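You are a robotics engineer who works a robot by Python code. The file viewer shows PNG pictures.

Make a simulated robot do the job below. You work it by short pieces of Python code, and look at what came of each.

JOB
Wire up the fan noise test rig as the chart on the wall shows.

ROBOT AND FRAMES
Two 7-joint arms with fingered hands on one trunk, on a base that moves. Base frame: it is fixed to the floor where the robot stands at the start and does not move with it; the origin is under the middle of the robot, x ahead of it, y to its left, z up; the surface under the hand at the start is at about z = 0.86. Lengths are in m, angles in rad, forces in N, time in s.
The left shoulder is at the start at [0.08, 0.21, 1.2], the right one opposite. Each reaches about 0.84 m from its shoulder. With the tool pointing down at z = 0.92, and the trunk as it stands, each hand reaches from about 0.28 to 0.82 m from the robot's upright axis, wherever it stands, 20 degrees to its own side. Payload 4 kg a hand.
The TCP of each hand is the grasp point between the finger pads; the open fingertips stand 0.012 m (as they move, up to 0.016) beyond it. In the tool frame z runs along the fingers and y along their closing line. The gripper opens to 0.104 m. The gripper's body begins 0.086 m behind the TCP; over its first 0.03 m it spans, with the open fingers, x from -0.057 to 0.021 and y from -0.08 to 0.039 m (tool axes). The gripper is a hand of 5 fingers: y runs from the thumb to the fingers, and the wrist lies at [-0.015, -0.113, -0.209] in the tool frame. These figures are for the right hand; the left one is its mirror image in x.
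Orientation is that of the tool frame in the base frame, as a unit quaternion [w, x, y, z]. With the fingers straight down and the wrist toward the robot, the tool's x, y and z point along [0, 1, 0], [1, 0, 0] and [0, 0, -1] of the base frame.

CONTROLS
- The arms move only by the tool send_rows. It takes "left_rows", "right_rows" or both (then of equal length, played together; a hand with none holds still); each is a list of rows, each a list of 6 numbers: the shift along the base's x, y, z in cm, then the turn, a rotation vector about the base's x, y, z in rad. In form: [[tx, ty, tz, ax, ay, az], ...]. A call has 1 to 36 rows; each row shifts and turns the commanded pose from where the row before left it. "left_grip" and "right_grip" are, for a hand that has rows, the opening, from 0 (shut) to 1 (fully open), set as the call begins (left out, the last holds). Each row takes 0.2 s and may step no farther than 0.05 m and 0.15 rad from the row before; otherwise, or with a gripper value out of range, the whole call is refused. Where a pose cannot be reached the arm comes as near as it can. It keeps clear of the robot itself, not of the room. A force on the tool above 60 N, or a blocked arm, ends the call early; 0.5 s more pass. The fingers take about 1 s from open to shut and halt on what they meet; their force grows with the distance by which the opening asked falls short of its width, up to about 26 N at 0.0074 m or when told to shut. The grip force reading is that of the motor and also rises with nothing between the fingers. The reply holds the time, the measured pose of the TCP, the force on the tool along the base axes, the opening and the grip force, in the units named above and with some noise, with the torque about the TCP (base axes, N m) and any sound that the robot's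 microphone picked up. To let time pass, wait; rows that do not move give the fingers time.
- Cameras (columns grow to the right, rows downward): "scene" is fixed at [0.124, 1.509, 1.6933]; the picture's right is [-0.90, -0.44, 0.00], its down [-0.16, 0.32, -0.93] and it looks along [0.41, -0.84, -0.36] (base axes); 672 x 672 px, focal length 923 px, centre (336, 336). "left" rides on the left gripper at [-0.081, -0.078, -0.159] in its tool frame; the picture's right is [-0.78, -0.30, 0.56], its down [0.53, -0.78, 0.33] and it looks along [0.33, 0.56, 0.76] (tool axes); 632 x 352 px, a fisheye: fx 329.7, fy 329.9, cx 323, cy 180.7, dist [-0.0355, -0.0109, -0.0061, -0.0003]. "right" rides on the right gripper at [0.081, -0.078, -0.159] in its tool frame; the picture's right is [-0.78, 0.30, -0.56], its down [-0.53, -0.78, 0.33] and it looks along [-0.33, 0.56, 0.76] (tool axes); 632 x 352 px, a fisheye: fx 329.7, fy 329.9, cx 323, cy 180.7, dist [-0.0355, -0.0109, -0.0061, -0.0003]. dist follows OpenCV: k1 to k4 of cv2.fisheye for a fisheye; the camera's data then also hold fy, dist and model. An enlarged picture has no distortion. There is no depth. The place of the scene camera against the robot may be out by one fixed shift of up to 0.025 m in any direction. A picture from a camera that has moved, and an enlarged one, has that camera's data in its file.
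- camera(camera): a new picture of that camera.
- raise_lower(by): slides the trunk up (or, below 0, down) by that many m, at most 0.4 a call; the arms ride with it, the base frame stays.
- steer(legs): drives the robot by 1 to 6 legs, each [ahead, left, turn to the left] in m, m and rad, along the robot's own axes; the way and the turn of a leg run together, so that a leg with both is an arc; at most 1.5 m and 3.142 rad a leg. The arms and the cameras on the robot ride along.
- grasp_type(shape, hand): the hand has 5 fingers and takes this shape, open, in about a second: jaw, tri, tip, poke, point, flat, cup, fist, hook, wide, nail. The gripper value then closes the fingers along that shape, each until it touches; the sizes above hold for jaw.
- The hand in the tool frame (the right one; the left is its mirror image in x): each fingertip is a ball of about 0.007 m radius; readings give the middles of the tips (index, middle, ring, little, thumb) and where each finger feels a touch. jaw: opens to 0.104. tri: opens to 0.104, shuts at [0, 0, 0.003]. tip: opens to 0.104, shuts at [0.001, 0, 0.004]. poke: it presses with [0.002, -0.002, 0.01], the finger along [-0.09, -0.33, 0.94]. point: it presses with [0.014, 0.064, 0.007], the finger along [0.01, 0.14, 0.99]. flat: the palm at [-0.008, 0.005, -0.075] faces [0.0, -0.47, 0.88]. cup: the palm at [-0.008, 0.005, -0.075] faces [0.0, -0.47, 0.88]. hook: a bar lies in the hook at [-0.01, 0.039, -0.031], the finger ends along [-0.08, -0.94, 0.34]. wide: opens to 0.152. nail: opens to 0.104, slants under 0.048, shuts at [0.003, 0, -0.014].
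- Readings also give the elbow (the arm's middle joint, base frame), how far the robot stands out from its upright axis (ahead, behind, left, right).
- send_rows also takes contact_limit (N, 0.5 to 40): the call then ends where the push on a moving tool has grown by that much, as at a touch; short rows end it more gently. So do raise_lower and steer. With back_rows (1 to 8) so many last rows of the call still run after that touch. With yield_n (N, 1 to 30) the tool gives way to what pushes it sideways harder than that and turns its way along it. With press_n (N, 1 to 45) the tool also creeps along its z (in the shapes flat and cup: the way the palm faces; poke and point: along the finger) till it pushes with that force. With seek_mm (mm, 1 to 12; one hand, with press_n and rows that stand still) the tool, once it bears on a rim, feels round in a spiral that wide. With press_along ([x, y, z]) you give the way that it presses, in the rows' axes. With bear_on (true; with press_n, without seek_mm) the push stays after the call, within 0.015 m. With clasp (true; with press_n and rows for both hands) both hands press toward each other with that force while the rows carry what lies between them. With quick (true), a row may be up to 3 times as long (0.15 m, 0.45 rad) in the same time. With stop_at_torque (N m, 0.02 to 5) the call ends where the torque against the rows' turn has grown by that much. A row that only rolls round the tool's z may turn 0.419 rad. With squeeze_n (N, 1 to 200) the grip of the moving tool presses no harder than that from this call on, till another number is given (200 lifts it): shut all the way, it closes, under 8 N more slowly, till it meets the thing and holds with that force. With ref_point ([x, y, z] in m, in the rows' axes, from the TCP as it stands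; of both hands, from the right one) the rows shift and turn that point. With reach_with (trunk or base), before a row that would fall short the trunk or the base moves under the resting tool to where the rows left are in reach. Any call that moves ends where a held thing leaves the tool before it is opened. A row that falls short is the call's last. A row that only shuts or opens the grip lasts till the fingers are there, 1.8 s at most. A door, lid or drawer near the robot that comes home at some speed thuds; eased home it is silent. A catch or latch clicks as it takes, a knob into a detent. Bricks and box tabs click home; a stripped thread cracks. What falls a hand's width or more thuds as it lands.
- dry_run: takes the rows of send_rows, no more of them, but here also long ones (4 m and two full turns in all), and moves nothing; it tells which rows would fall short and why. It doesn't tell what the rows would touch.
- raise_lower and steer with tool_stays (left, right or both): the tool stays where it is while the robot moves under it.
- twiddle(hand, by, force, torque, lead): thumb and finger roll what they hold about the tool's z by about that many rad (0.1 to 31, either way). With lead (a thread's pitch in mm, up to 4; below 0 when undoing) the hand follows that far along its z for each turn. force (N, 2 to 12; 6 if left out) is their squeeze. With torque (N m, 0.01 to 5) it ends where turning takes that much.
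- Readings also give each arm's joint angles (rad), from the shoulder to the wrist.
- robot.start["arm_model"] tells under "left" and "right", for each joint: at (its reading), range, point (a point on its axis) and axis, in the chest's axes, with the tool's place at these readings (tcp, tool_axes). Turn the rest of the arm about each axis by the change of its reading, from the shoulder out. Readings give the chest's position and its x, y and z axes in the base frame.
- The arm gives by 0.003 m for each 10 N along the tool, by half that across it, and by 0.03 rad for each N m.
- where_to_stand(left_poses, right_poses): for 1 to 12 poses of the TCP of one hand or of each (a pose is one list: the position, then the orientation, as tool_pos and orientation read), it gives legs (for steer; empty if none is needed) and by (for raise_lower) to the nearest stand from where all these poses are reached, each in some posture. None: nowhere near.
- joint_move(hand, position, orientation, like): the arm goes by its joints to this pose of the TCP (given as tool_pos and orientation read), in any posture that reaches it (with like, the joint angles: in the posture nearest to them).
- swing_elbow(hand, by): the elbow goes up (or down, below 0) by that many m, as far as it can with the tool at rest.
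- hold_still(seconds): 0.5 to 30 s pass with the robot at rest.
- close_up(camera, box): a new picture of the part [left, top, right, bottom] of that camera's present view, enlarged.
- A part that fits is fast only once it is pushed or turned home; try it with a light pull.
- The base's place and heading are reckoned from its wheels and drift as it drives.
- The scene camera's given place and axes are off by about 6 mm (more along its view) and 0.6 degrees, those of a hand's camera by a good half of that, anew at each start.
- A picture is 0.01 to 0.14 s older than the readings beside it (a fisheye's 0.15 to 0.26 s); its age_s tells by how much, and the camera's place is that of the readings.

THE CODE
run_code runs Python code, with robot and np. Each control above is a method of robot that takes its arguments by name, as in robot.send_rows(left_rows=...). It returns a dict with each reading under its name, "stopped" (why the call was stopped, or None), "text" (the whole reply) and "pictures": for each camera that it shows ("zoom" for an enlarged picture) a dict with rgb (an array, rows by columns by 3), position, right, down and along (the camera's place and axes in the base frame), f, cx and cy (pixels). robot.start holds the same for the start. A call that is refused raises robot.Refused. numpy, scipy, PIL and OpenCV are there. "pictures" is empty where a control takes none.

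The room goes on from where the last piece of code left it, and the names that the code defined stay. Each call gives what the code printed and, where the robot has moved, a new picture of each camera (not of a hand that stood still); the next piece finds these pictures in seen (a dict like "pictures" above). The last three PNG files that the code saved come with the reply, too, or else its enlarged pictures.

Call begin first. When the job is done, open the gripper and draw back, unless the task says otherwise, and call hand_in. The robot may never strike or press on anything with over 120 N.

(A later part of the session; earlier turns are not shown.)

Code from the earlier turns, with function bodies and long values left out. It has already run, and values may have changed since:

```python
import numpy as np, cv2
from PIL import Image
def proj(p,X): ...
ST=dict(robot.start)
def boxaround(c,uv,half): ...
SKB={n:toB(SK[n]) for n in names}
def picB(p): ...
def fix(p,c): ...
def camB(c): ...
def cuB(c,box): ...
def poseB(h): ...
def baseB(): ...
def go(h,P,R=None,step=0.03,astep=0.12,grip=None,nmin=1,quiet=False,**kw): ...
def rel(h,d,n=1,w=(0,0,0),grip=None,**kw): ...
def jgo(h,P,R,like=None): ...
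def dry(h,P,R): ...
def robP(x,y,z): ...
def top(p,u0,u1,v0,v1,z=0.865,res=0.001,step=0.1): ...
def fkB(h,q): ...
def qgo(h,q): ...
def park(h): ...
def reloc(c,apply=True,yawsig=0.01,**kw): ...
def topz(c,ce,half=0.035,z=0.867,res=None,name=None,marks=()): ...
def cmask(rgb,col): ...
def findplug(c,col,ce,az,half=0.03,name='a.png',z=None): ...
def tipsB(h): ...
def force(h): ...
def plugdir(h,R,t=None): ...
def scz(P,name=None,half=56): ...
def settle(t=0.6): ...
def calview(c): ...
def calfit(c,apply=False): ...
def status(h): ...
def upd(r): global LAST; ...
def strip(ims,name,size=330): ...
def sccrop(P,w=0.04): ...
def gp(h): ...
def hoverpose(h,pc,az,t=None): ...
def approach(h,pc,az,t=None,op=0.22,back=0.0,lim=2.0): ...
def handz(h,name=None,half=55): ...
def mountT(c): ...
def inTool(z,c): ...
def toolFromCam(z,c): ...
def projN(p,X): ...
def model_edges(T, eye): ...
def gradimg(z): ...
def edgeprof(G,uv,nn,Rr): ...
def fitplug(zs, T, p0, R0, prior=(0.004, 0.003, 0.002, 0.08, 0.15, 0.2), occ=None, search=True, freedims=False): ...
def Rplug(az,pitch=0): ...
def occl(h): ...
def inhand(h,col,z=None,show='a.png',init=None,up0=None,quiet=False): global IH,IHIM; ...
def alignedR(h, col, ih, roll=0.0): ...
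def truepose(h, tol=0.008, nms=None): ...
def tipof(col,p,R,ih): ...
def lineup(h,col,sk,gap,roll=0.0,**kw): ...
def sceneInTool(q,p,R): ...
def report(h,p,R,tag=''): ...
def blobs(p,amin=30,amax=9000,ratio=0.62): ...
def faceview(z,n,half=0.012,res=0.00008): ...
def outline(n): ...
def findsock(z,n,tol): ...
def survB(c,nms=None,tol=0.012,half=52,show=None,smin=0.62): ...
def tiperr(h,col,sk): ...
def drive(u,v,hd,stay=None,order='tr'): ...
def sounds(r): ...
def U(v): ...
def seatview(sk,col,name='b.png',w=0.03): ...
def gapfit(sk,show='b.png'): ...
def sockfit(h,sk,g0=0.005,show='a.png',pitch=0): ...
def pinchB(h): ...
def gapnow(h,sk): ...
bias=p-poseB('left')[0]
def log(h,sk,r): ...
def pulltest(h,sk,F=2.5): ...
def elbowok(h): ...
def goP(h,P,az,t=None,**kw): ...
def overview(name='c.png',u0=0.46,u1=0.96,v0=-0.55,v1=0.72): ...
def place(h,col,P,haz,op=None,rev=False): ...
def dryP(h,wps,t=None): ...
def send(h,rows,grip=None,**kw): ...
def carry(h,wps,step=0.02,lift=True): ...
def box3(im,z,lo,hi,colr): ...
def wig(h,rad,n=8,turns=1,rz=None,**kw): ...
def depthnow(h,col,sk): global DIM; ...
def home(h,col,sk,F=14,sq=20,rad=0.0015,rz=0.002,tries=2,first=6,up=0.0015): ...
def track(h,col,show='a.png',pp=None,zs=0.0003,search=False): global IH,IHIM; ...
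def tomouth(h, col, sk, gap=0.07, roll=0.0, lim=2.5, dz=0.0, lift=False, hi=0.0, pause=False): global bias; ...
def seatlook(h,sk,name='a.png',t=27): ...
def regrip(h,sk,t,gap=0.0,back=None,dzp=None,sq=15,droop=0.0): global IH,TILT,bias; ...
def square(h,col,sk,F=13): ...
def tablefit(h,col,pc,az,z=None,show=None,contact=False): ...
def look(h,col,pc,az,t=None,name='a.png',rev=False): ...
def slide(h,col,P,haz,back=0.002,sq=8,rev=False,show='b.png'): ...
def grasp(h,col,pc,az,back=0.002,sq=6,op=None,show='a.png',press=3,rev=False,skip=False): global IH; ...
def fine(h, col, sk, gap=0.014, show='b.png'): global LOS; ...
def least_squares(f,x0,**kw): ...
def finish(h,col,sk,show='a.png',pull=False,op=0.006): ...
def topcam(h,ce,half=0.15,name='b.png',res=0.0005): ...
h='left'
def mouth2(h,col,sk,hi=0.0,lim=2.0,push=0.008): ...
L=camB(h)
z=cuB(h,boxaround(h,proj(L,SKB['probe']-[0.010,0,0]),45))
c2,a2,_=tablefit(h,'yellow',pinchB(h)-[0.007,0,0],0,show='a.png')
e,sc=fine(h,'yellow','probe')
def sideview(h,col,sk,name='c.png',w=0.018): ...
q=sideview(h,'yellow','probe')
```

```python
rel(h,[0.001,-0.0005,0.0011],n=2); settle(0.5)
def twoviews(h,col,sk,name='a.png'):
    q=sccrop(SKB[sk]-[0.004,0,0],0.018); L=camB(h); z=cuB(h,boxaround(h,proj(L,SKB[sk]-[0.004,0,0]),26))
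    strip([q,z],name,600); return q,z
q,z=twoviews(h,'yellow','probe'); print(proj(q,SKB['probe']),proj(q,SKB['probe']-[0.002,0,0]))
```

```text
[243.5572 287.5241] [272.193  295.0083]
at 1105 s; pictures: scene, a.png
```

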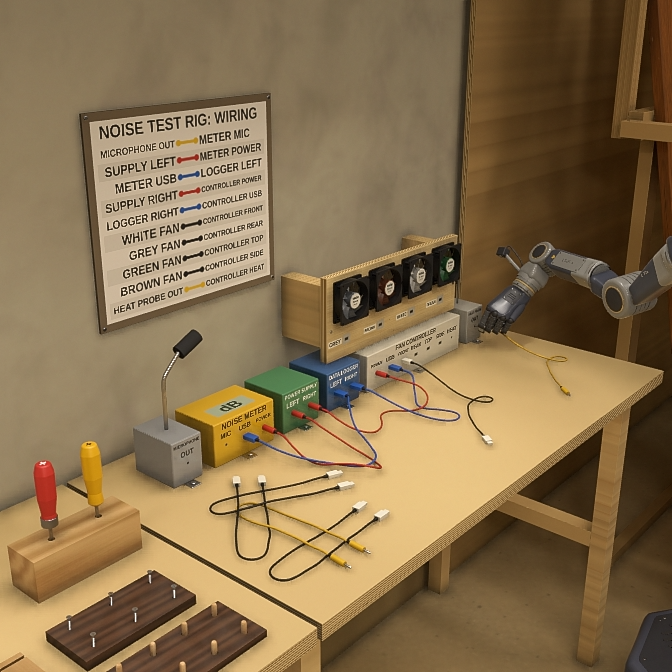

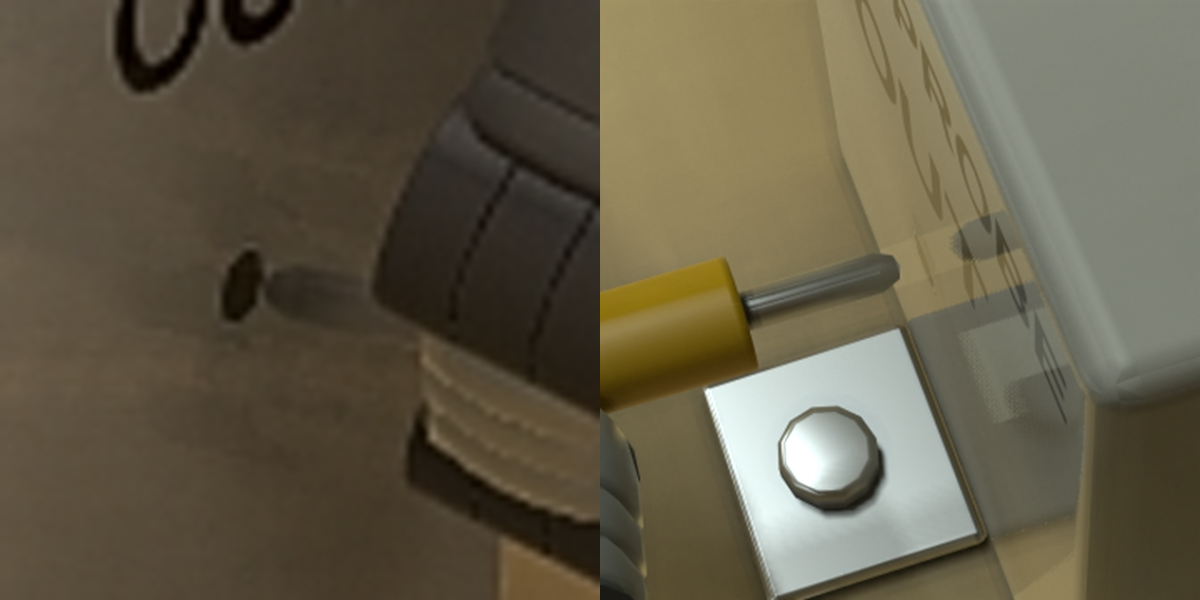

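```python
r=rel(h,[0.0045,-0.0002,-0.0001],n=6,contact_limit=1.5); settle(0.5); status(h)
print(depthnow(h,'yellow','probe')); q,z=twoviews(h,'yellow','probe')
```

```text
left open 0.0046 grip 3.4 tips [-0.0039, 0.0072, -0.0139] [-0.0023, -0.0127, -0.0156] touch [[-0.0029, 0.0028, -0.0133], None, None, None, [-0.0031, -0.0068, -0.013]] F [ 0.1  1.5 -0.6]
(np.float64(12.204144534823435), 0.9)
at 1107 s; pictures: scene, left, a.png
```

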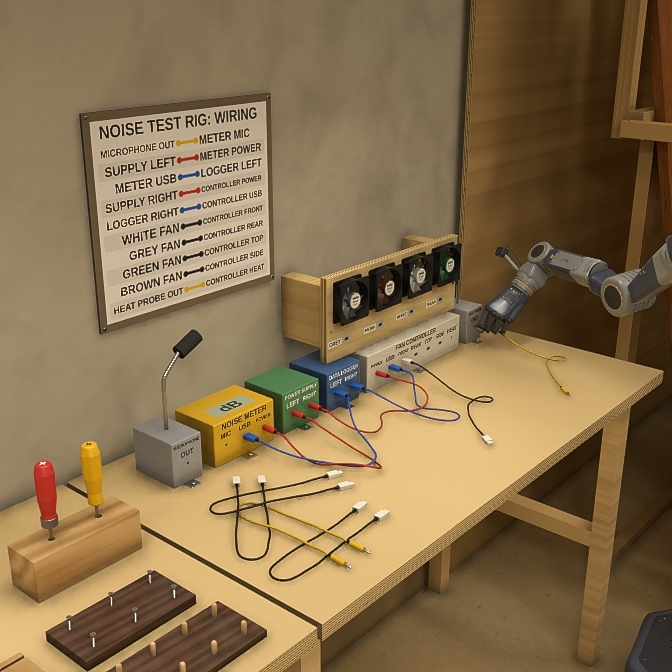

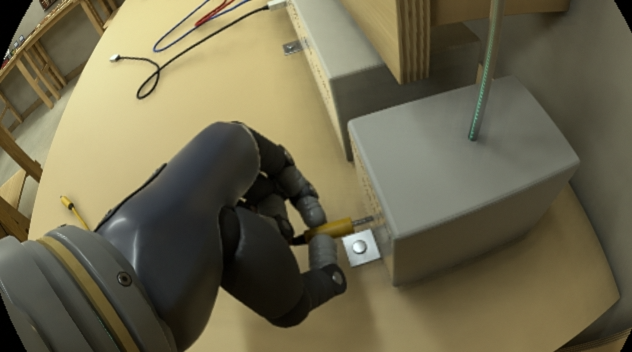

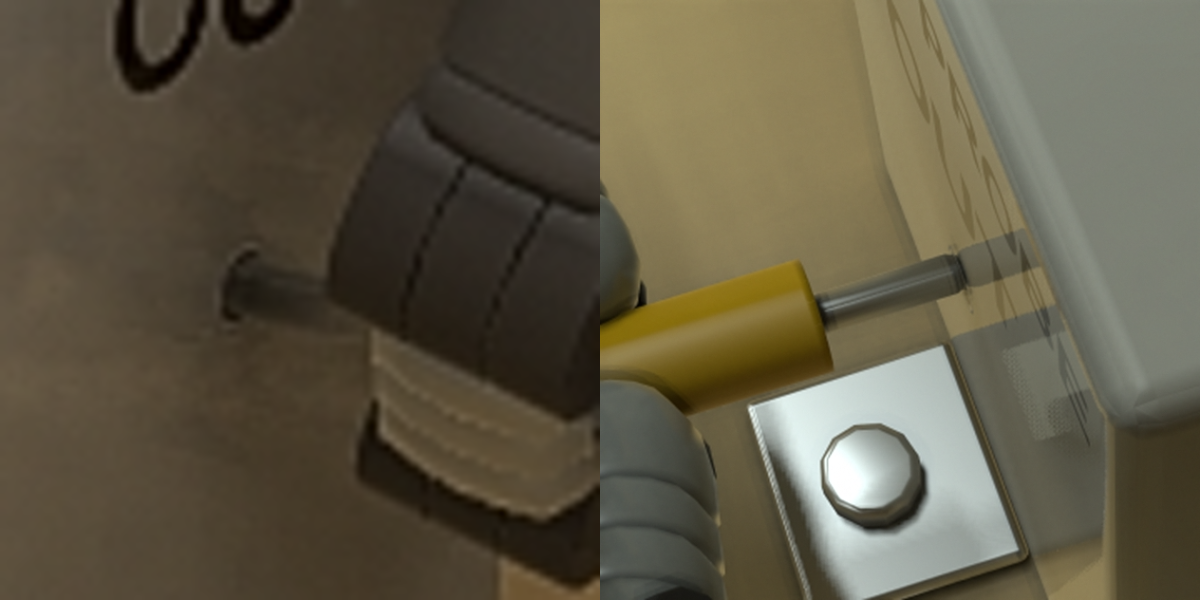

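```python
r=rel(h,[0.003,0,0],n=4,contact_limit=1.5); settle(0.5); status(h)
print(depthnow(h,'yellow','probe'),(pinchB(h)+bias-SKB['probe'])*1000); q,z=twoviews(h,'yellow','probe')
```

```text
left open 0.0046 grip 3.2 tips [-0.0039, 0.0072, -0.0139] [-0.0035, -0.0115, -0.0161] touch [[-0.0023, 0.0036, -0.0126], None, None, None, [-0.0022, -0.0075, -0.0126]] F [ 0.6 -0.2 -0.6]
(np.float64(10.2554804276338), 0.8839285714285714) [-29.0321   1.8881   3.602 ]
at 1109 s; pictures: scene, a.png
```

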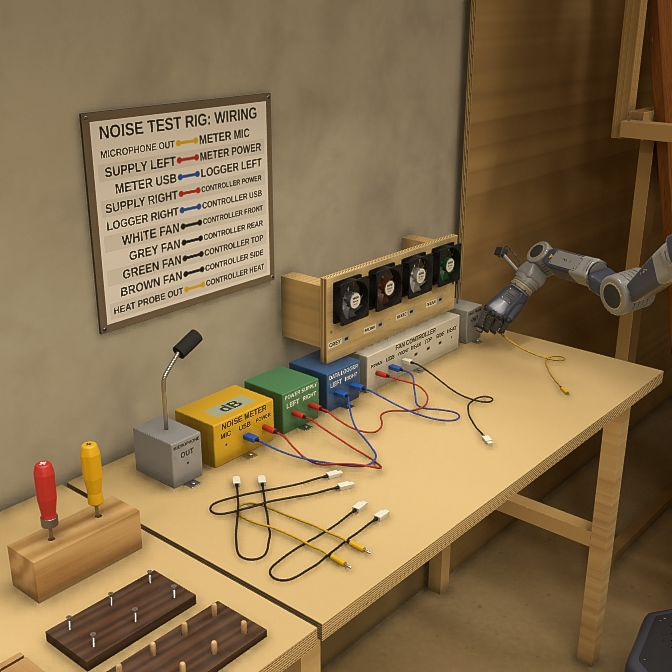

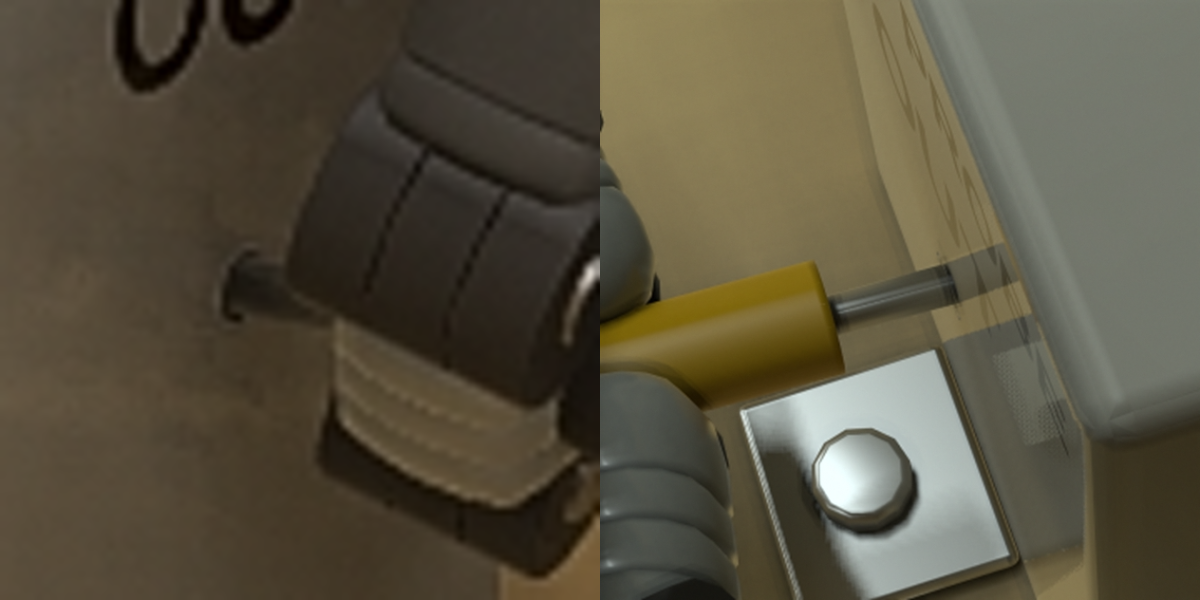

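```python
r=rel(h,[0.002,-0.0005,0],n=3,contact_limit=1.5)
rel(h,[0,0,0],n=4,grip=0.0,squeeze_n=20); status(h); print(depthnow(h,'yellow','probe'))
ok=home(h,'yellow','probe',up=0.0,rad=0.001,rz=0.0013,tries=1); print(ok); Image.fromarray(DIM).save('a.png')
```

```text
left open 0.0027 grip 9.2 tips [-0.0043, 0.0067, -0.0126] [-0.0031, -0.0121, -0.0162] touch [[-0.003, 0.0028, -0.0101], None, None, None, [-0.0033, -0.0069, -0.0095]] F [-0.3 -0.4 -0.2]
(np.float64(10.201110752033449), 0.8198198198198198)
pinch [-24.2   3.1   2.6] gap 6.8 (0.83) F [-3.4 -1.1  0. ] op 0.0018 g 19.7 [] 
pinch [-14.8   0.2   2.1] gap -0.2 (0.94) F [-9.9  1.9 -1.6] op 0.0027 g 19.9 ['heard: snap'] 
True
at 1117 s; pictures: scene, left, a.png
```

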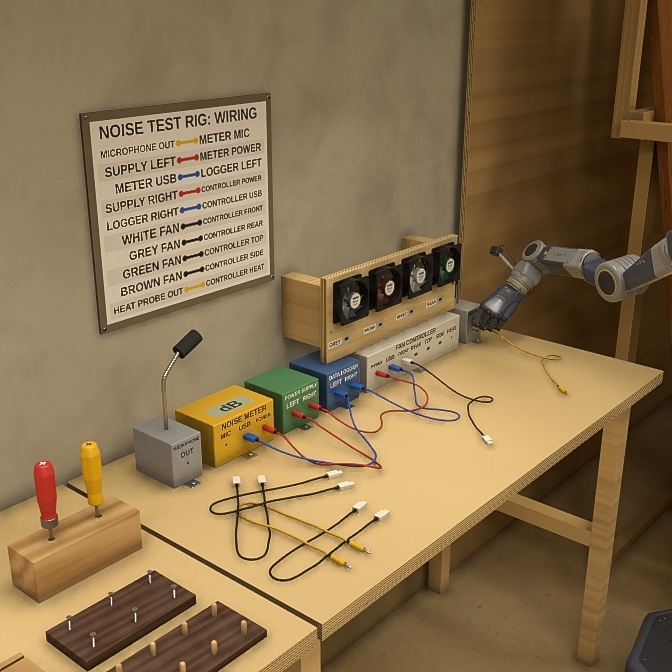

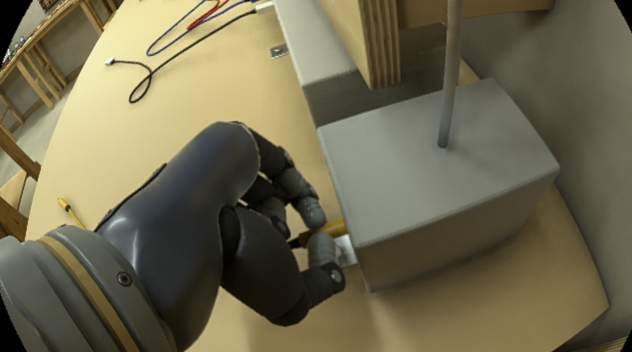

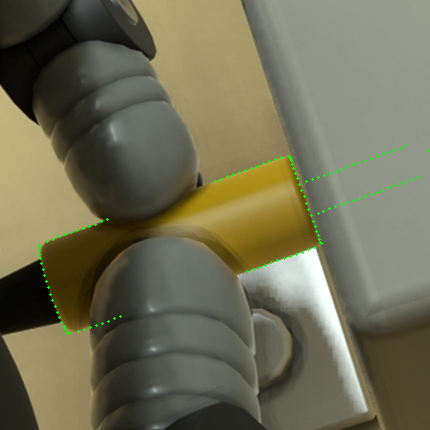

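```python
g=finish(h,'yellow','probe')
goP(h,[0.74,-0.30,0.98],-10,t=27); settle(); overview('c.png')
```

```text
square [-14.5   0.5   1.9] [-13.    0.8   0.2] gap -0.2
probe gap mm 0.4 score 3.6
at 1129 s; pictures: scene, left, a.png, c.png
```

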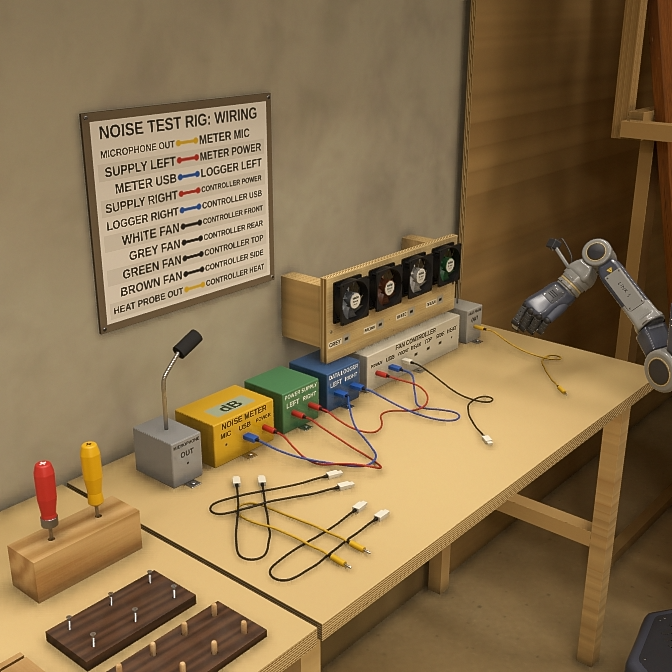

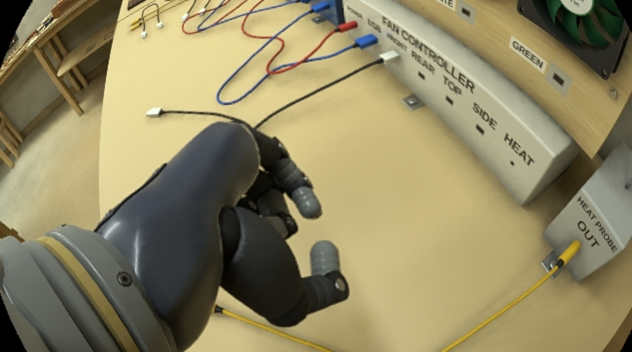

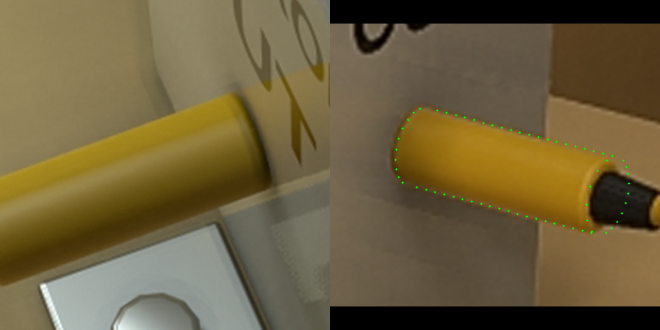

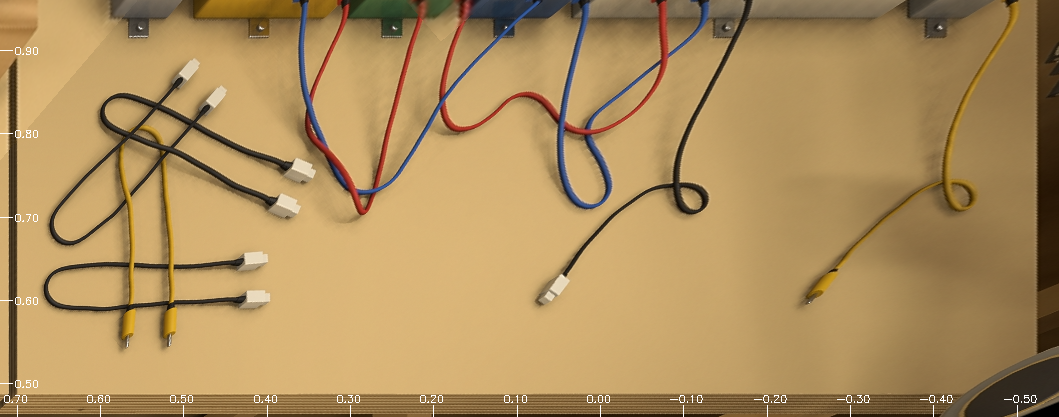

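```python
TILT=10
dryP(h,[([0.615,-0.268,0.90],-40),([0.615,-0.268,0.868],-40),([0.65,-0.24,0.90],-100),([0.72,-0.25,0.89],-160),([0.77,-0.28,0.868],-180)])
o=look(h,'yellow',[0.615,-0.268],140,rev=True); print(o)
pc,az=grasp(h,'yellow',*o,back=0.0,sq=7,show='b.png',rev=True)
```

```text
14 every row is in reach
go: off by [-0.0017  0.0045  0.0013] 0.004
yellow centre [ 0.6191 -0.2604] az 145.0 len 0.0291 wid 0.0107
look fit [ 0.6194 -0.2599  0.8661] 142.0 inl 0.97
(array([ 0.6194, -0.2599,  0.8661]), np.float64(141.95777522551745))
tips mid [ 0.6166 -0.2593  0.8672] want [ 0.6194 -0.2599  0.8683]
tablefit [ 0.6182 -0.2607  0.8663] 141.8 inl 0.92 rel. pinch mm [-1.3  0.7 -3.2]
left open 0.0047 grip 6.9 tips [-0.0044, 0.0068, -0.014] [-0.0023, -0.0116, -0.0158] touch [[-0.0019, 0.0053, -0.0125], None, None, None, [-0.0027, -0.0071, -0.014]] F [-0.8  0.7  3.4]
tablefit [ 0.6184 -0.2606  0.8662] 134.9 inl 0.92 rel. pinch mm [-0.2 -0.3 -2.6]
 front (fwd,left,up) mm [-13.6   2.   -2.6] yaw 172.9 pitch 0.1 roll 0.1
at 1144 s; pictures: scene, left, a.png, b.png
```

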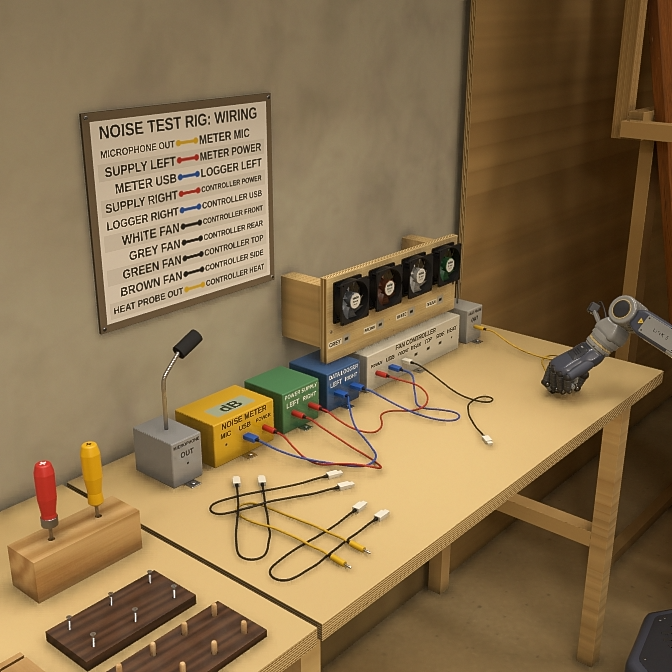

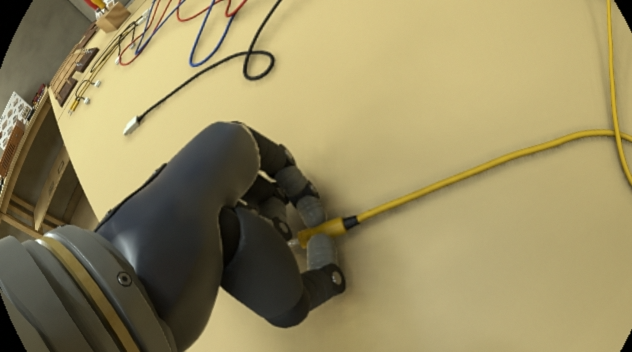

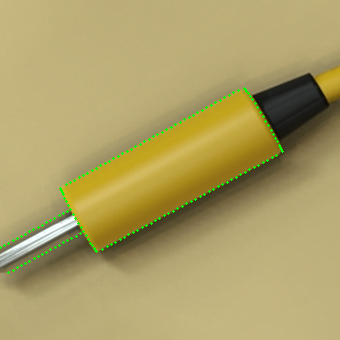

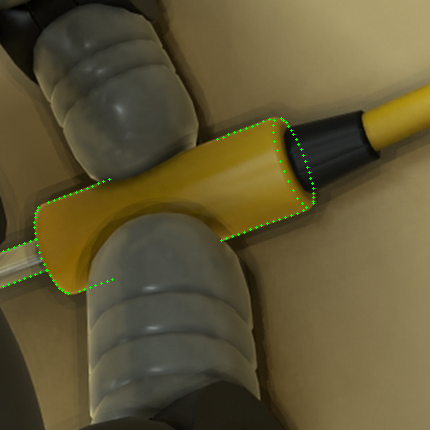

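```python
ok=carry(h,[([0.63,-0.23,0.89],-85),([0.68,-0.22,0.89],-140),([0.74,-0.24,0.885],-180),([0.78,-0.27,0.88],-188)])
if ok:
    c2,a2=place(h,'yellow',[0.79,-0.275],-188,rev=True); rel(h,[0,0,0.05],n=3)
    goP(h,[0.72,-0.25,0.95],-100,t=15); TILT=27; goP(h,[0.72,-0.27,0.95],-10,t=27)
    o=look(h,'yellow',c2,a2); print(o)
overview('c.png')
```

```text
go: off by [-0.0073  0.0051  0.0001] 0.029
carried, opening 0.0036
go: off by [-0.0173  0.01   -0.    ] 0.029
tablefit [ 0.7752 -0.2675  0.8661] 10.2 inl 0.62 rel. pinch mm [ 3.4 -2.6 -4.3]
yellow centre [ 0.7734 -0.2582] az 53.90114898379889 len 0.022 wid 0.0125
look fit [ 0.771  -0.2631  0.866 ] 65.5 inl 0.88
(array([ 0.771 , -0.2631,  0.866 ]), np.float64(65.50933165526851))
at 1166 s; pictures: scene, left, a.png, c.png
```

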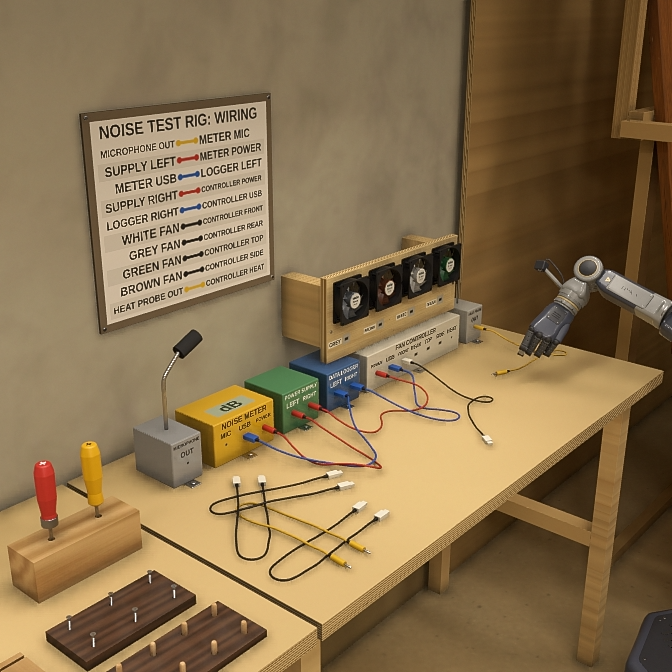

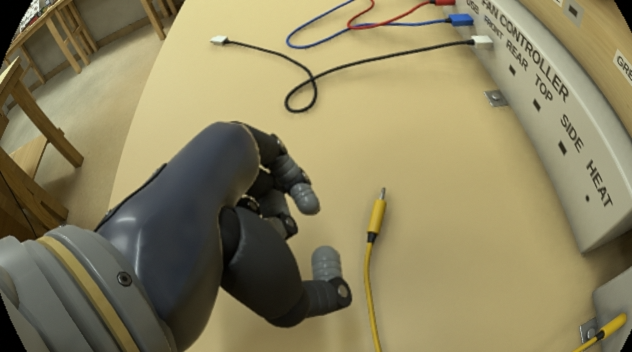

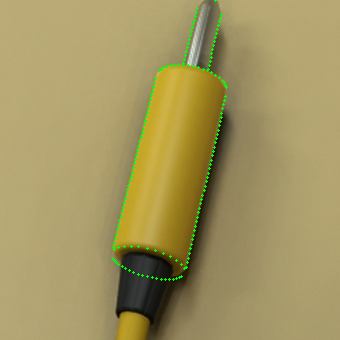

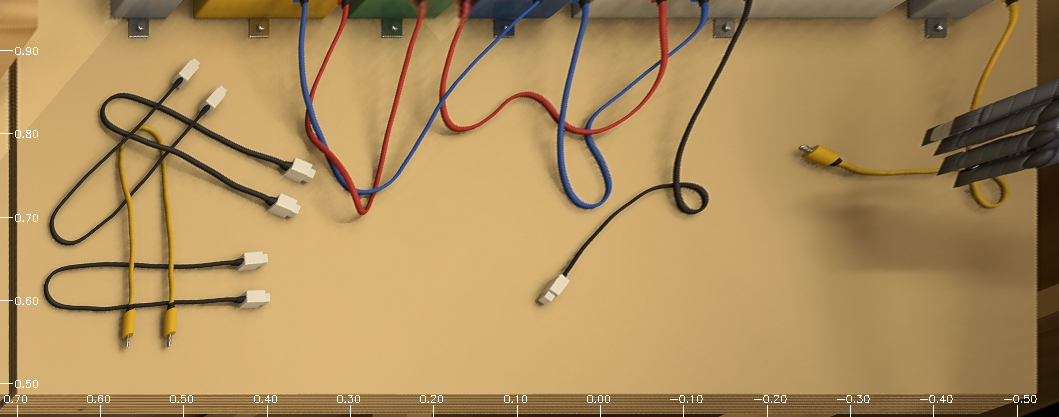

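```python
for t in (27,20,10):
    for a in (65,55):
        print(t,a,end=' '); dryP(h,[([0.771,-0.263,0.90],a),([0.771,-0.263,0.868],a)],t=t)
print(ST['left_elbow'] if 'left_elbow' in ST else ST.keys())
```

```text
27 65 5 every row is in reach
27 55 4 every row is in reach
20 65 5 every row is in reach
20 55 4 every row is in reach
10 65 5 every row is in reach
10 55 4 every row is in reach
[0.2612, -0.4886, 0.9899]
at 1166 s; pictures: scene
```

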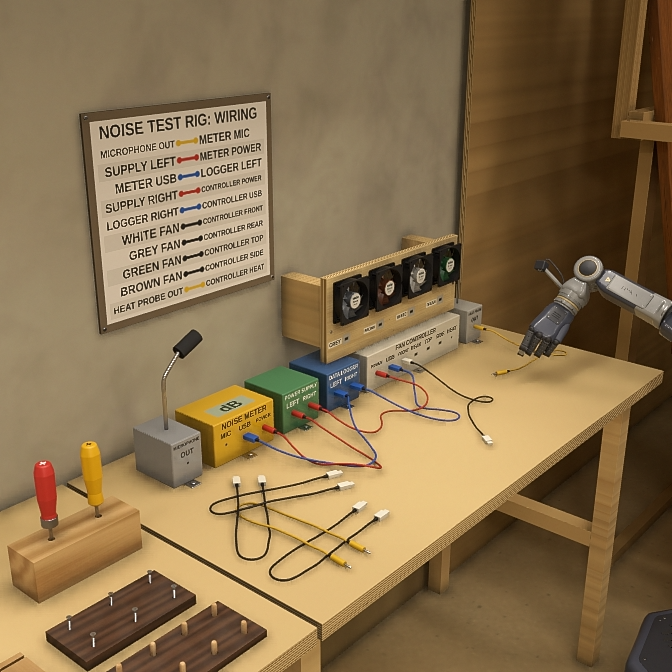

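```python
o=look(h,'yellow',o[0],o[1]); print(o, elbowok(h))
pc,az=grasp(h,'yellow',*o,back=0.003,sq=7,show='b.png'); print(elbowok(h))
```

```text
yellow centre [ 0.7739 -0.2627] az 65.75933165526851 len 0.0289 wid 0.006
look fit [ 0.7714 -0.2622  0.8659] 65.3 inl 0.81
(array([ 0.7714, -0.2622,  0.8659]), np.float64(65.29633535984804)) [ 0.5388 -0.4498  1.1018]
tips mid [ 0.774  -0.2655  0.8689] want [ 0.7702 -0.2649  0.8683]
tablefit [ 0.7714 -0.2639  0.8663] 65.5 inl 0.99 rel. pinch mm [ 0.8  1.3 -3. ]
left open 0.0048 grip 7.3 tips [-0.0044, 0.0084, -0.014] [-0.0026, -0.0123, -0.0154] touch [[-0.0032, 0.0035, -0.0106], None, None, None, [-0.0029, -0.0074, -0.0131]] F [-0.1 -0.   2.6]
tablefit [ 0.7725 -0.2633  0.8663] 64.0 inl 0.81 rel. pinch mm [ 4.   0.  -2.5]
 front (fwd,left,up) mm [18.  -0.5 -2.6] yaw -1.6 pitch -0.2 roll 0.2
[ 0.5452 -0.4259  1.082 ]
at 1181 s; pictures: scene, left, a.png, b.png
```

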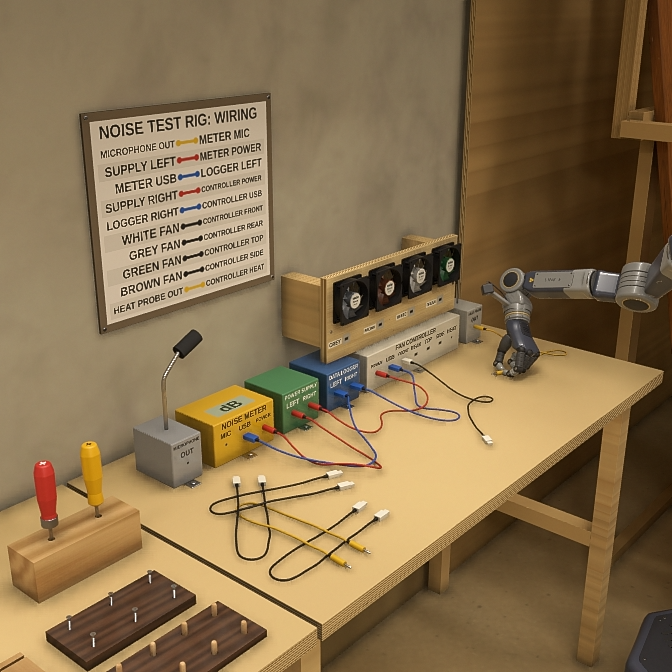

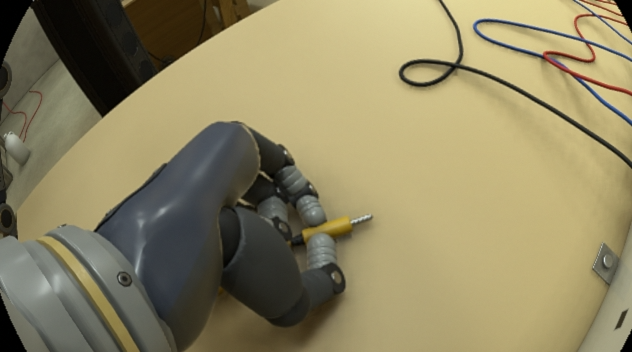

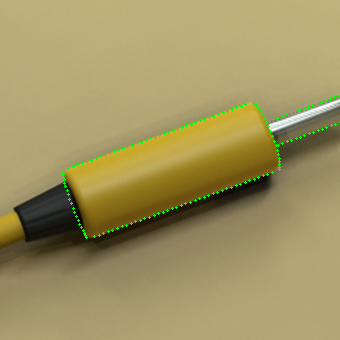

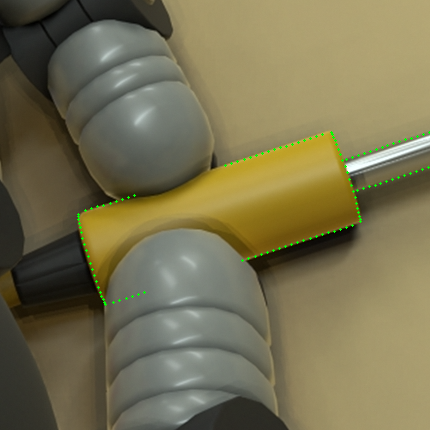

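```python
ok=carry(h,[([0.79,-0.275,0.895],25),([0.83,-0.30,0.902],0)])
def preview(h,col,sk,hi=0.0):
    e=tomouth(h,col,sk,gap=0.05,pause=True,hi=hi); rel(h,[-0.013-e[0],-e[1],-e[2]],n=4); e,sc=fine(h,col,sk)
    if np.abs(e[1:]).max()>0.004 or abs(e[0]+0.013)>0.005: print('large error, stop'); return None
    rel(h,[-0.003-e[0],-e[1]-0.0003,-e[2]+0.0007],n=2); settle(0.5); status(h)
    q,z=twoviews(h,col,sk); print('scene px: hole',proj(q,SKB[sk]),'3mm off',proj(q,SKB[sk]-[0.003,0,0]),'LOS',LOS)
    return q,z
if ok: preview(h,'yellow','cHEAT')
```

```text
carried, opening 0.0048
track inl 0.95 front (fwd,left,up) mm [18.3  0.4 -2.6] yaw 2.1 pitch 0.7 roll 0.2
track inl 0.94 front (fwd,left,up) mm [18.3  0.5 -2.6] yaw 2.1 pitch 1.3 roll 0.2
truepose ['cREAR', 'cTOP', 'cSIDE', 'cHEAT', 'GREEN'] shift mm [-0.1  0.9 -0.9] vs tcp reading [ 0.3 -0.7 -0.6] maxres 0.74
tip-socket mm [-50.7   0.6  -0.5] axis [1.    0.006 0.009] open 0.0048
track inl 0.80 front (fwd,left,up) mm [18.3  0.3 -2.5] yaw 1.8 pitch 1.4 roll 0.2
fine: tip-socket [-12.7   1.1   0.5] score 0.94 socket shift [ 0.2 -0.1  0. ]
left open 0.0048 grip 3.3 tips [-0.0044, 0.0084, -0.014] [-0.0034, -0.0118, -0.015] touch [[-0.0028, 0.0034, -0.0115], None, None, None, [-0.0019, -0.0052, -0.013]] F [ 0.7  0.2 -0.7]
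scene px: hole [246.7444 285.4778] 3mm off [289.3228 297.1714] LOS [ 0.2196  0.4009 -0.8894]
at 1191 s; pictures: scene, left, b.png, a.png
```

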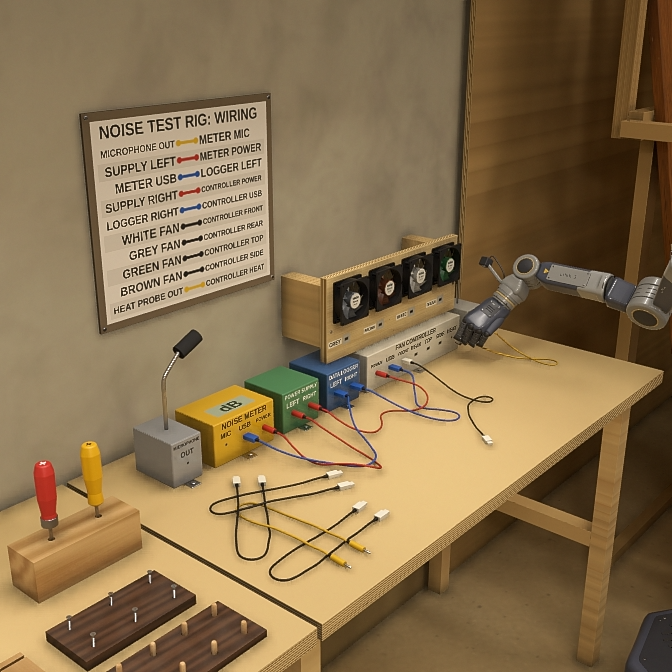

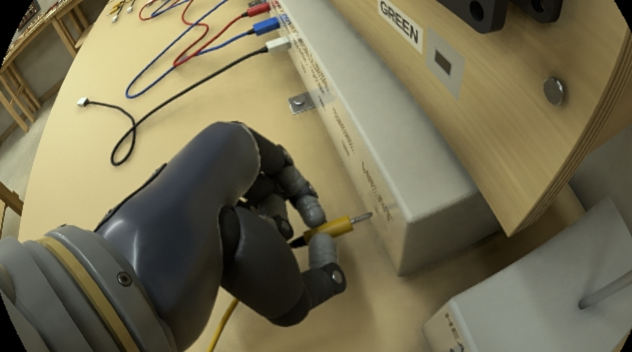

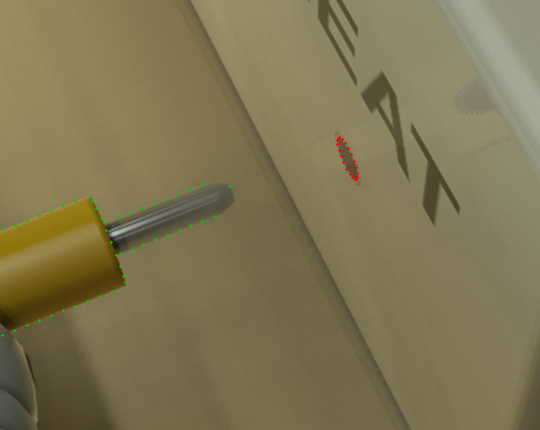

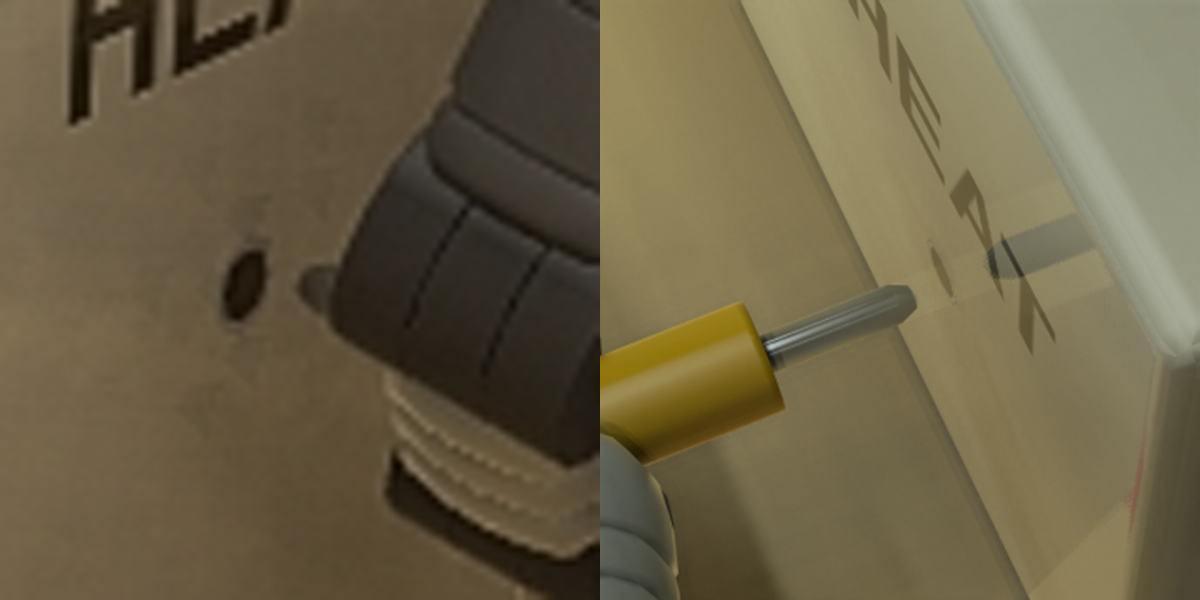

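```python
q,z=twoviews(h,'yellow','cHEAT')
def tri2(q,z,sk,hq,tq,hz,tz):
    # pixel coordinates as in the 1200x600 strip; returns tip - hole (m)
    s=z['rgb'].shape[0]/600; S=SKB[sk]
    dq=np.subtract(tq,hq); dz=np.subtract(tz,hz)*s
    f=lambda e:np.r_[(proj(q,S+e)-proj(q,S)-dq)/4,(proj(z,S+e)-proj(z,S)-dz)/2.5]
    r=least_squares(f,np.zeros(3),x_scale=0.001); print('tip-hole mm',(r.x*1000).round(1),'res',r.fun.round(1)); return r.x
e=tri2(q,z,'cHEAT',(245,285),(305,286),(940,269),(912,297))
rel(h,[-0.0015-e[0],-e[1],-e[2]],n=2); settle(0.5); q,z=twoviews(h,'yellow','cHEAT')
```

```text
tip-hole mm [-3.3 -1.6  0.3] res [ 0.3  0.1  0.2 -0.3]
at 1193 s; pictures: scene, a.png
```

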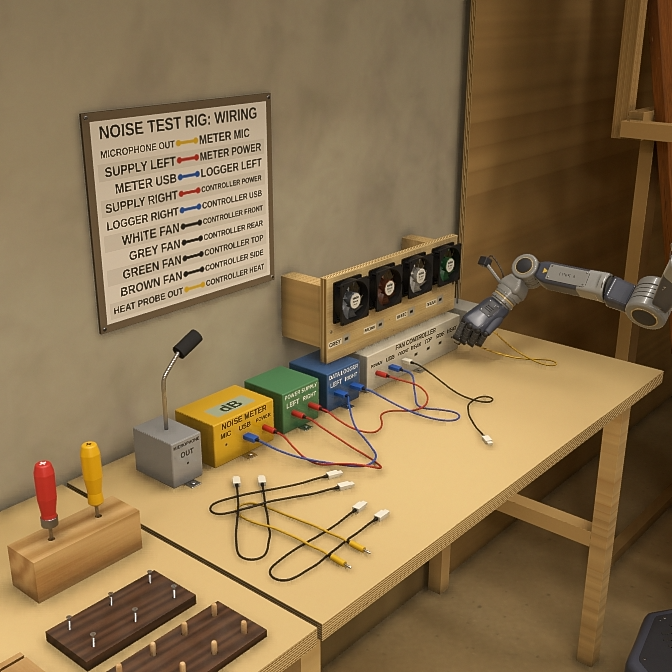

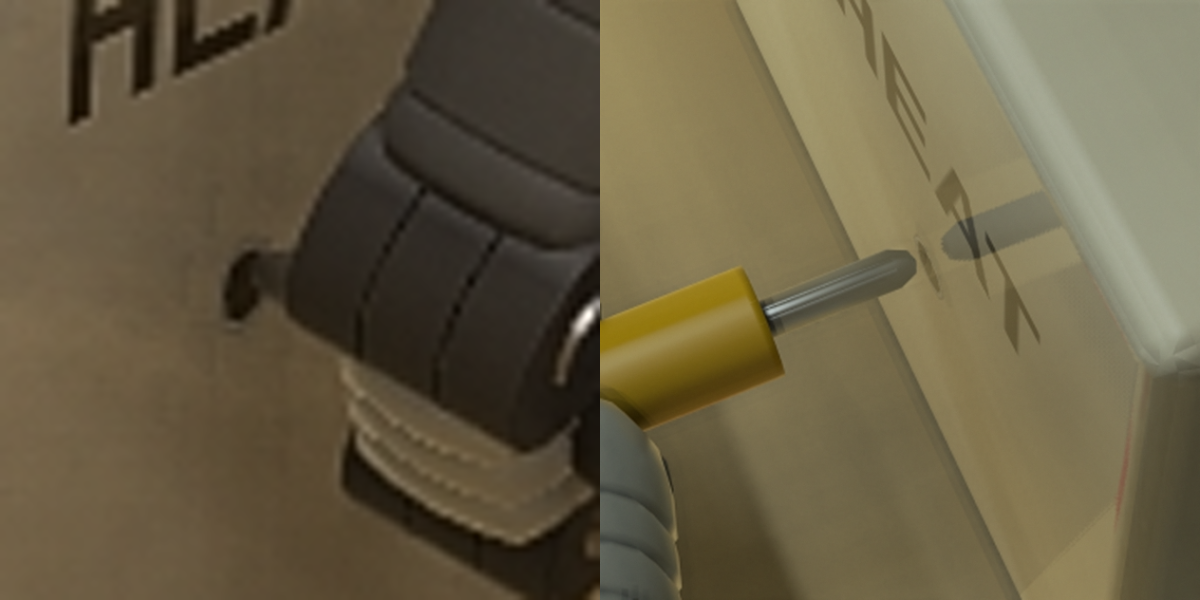

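```python
e=tri2(q,z,'cHEAT',(243,285),(262,272),(930,265),(913,261))
rel(h,[-0.001-e[0],-e[1],-e[2]],n=2); settle(0.5); q,z=twoviews(h,'yellow','cHEAT')
```

```text
tip-hole mm [-1.4  0.3  1.3] res [-0.2 -0.1 -0.1  0.1]
at 1194 s; pictures: scene, a.png
```

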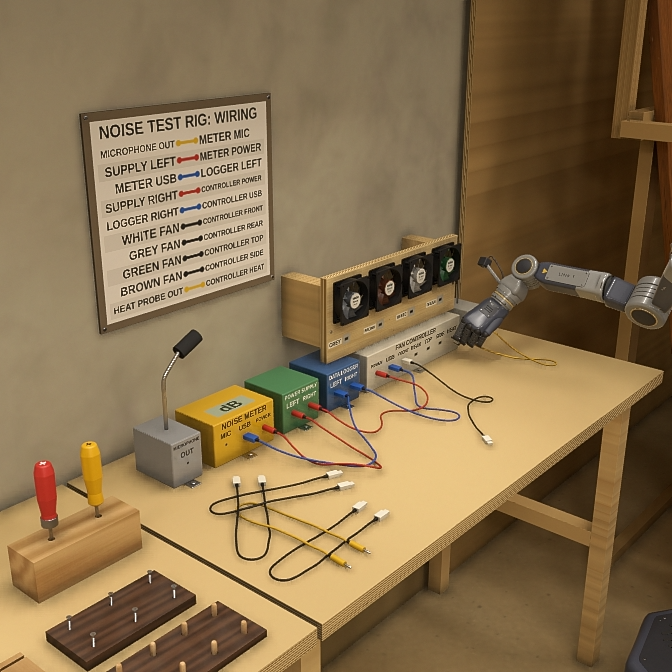

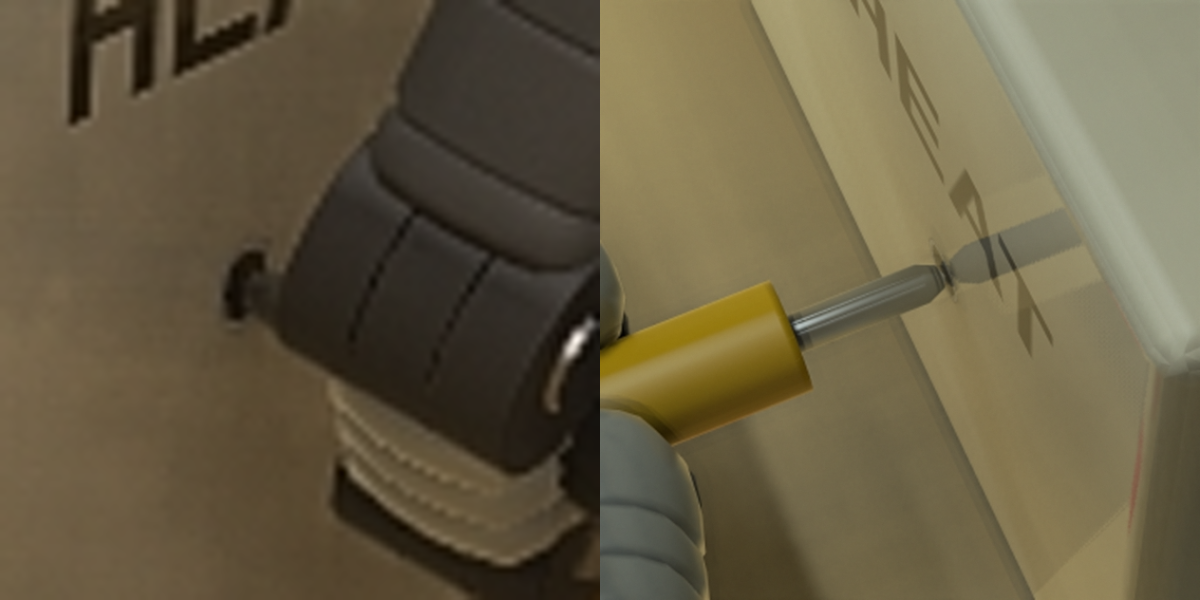

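```python
r=rel(h,[0.006,0.0002,0.0003],n=8,contact_limit=1.5); settle(0.5); status(h)
g=depthnow(h,'yellow','cHEAT'); print(g,(pinchB(h)+bias-SKB['cHEAT'])*1000)
if g[0]<11.5:
    rel(h,[0,0,0],n=5,grip=0.0,squeeze_n=20); status(h)
    ok=home(h,'yellow','cHEAT',up=0.0,rad=0.001,rz=0.0013,tries=2); print(ok); Image.fromarray(DIM).save('a.png')
else: twoviews(h,'yellow','cHEAT')
```

```text
left open 0.0048 grip 3.2 tips [-0.0044, 0.0084, -0.014] [-0.0013, -0.0117, -0.014] touch [[-0.0017, 0.0033, -0.011], None, None, None, [-0.0004, -0.0062, -0.0128]] F [-2.8  0.8 -0.6]
(np.float64(10.40703718171443), 0.8032786885245902) [-27.2393   0.5242   1.1003]
left open 0.0031 grip 9.2 tips [-0.0041, 0.0076, -0.0129] [-0.0027, -0.0117, -0.0146] touch [[-0.005, 0.0035, -0.0085], None, None, None, [-0.002, -0.006, -0.009]] F [0.4 0.8 0.4]
pinch [-24.6   1.1   1.5] gap 6.7 (0.78) F [-3.7  1.3  1.3] op 0.0029 g 20.0 [] 
pinch [-16.9  -0.    0.5] gap 0.5 (0.90) F [-7.6  3.2 -0.3] op 0.0034 g 20.0 ['heard: snap'] 
True
at 1203 s; pictures: scene, left, a.png
```

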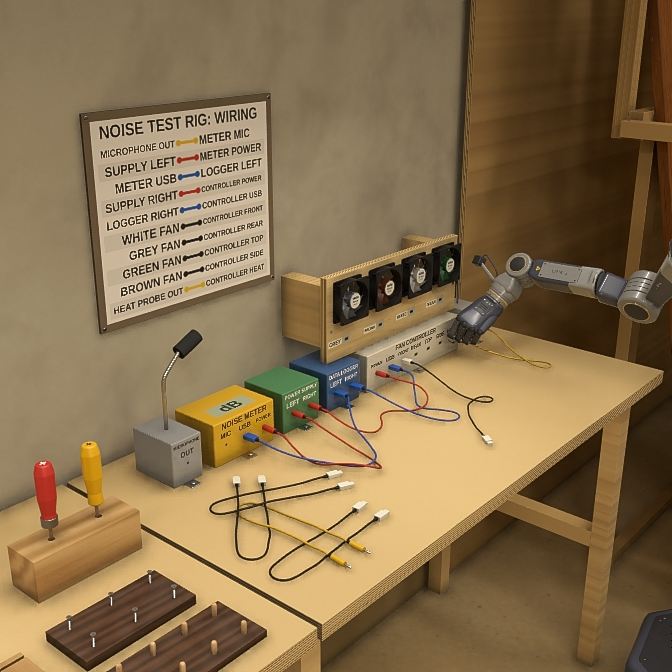

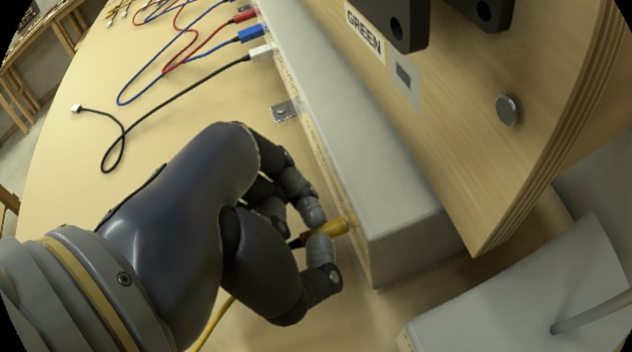

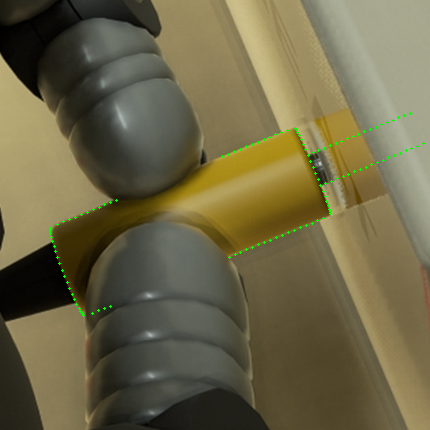

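```python
rel(h,[0,0,0.0008],n=1)
g=finish(h,'yellow','cHEAT')
goP(h,[0.74,-0.20,0.99],-10,t=27); settle(); overview('c.png')
```

```text
square [-16.1   0.4   2.3] [-13.3   0.6   0. ] gap 0.5
cHEAT gap mm -0.2 score 3.8
at 1215 s; pictures: scene, left, a.png, c.png
```

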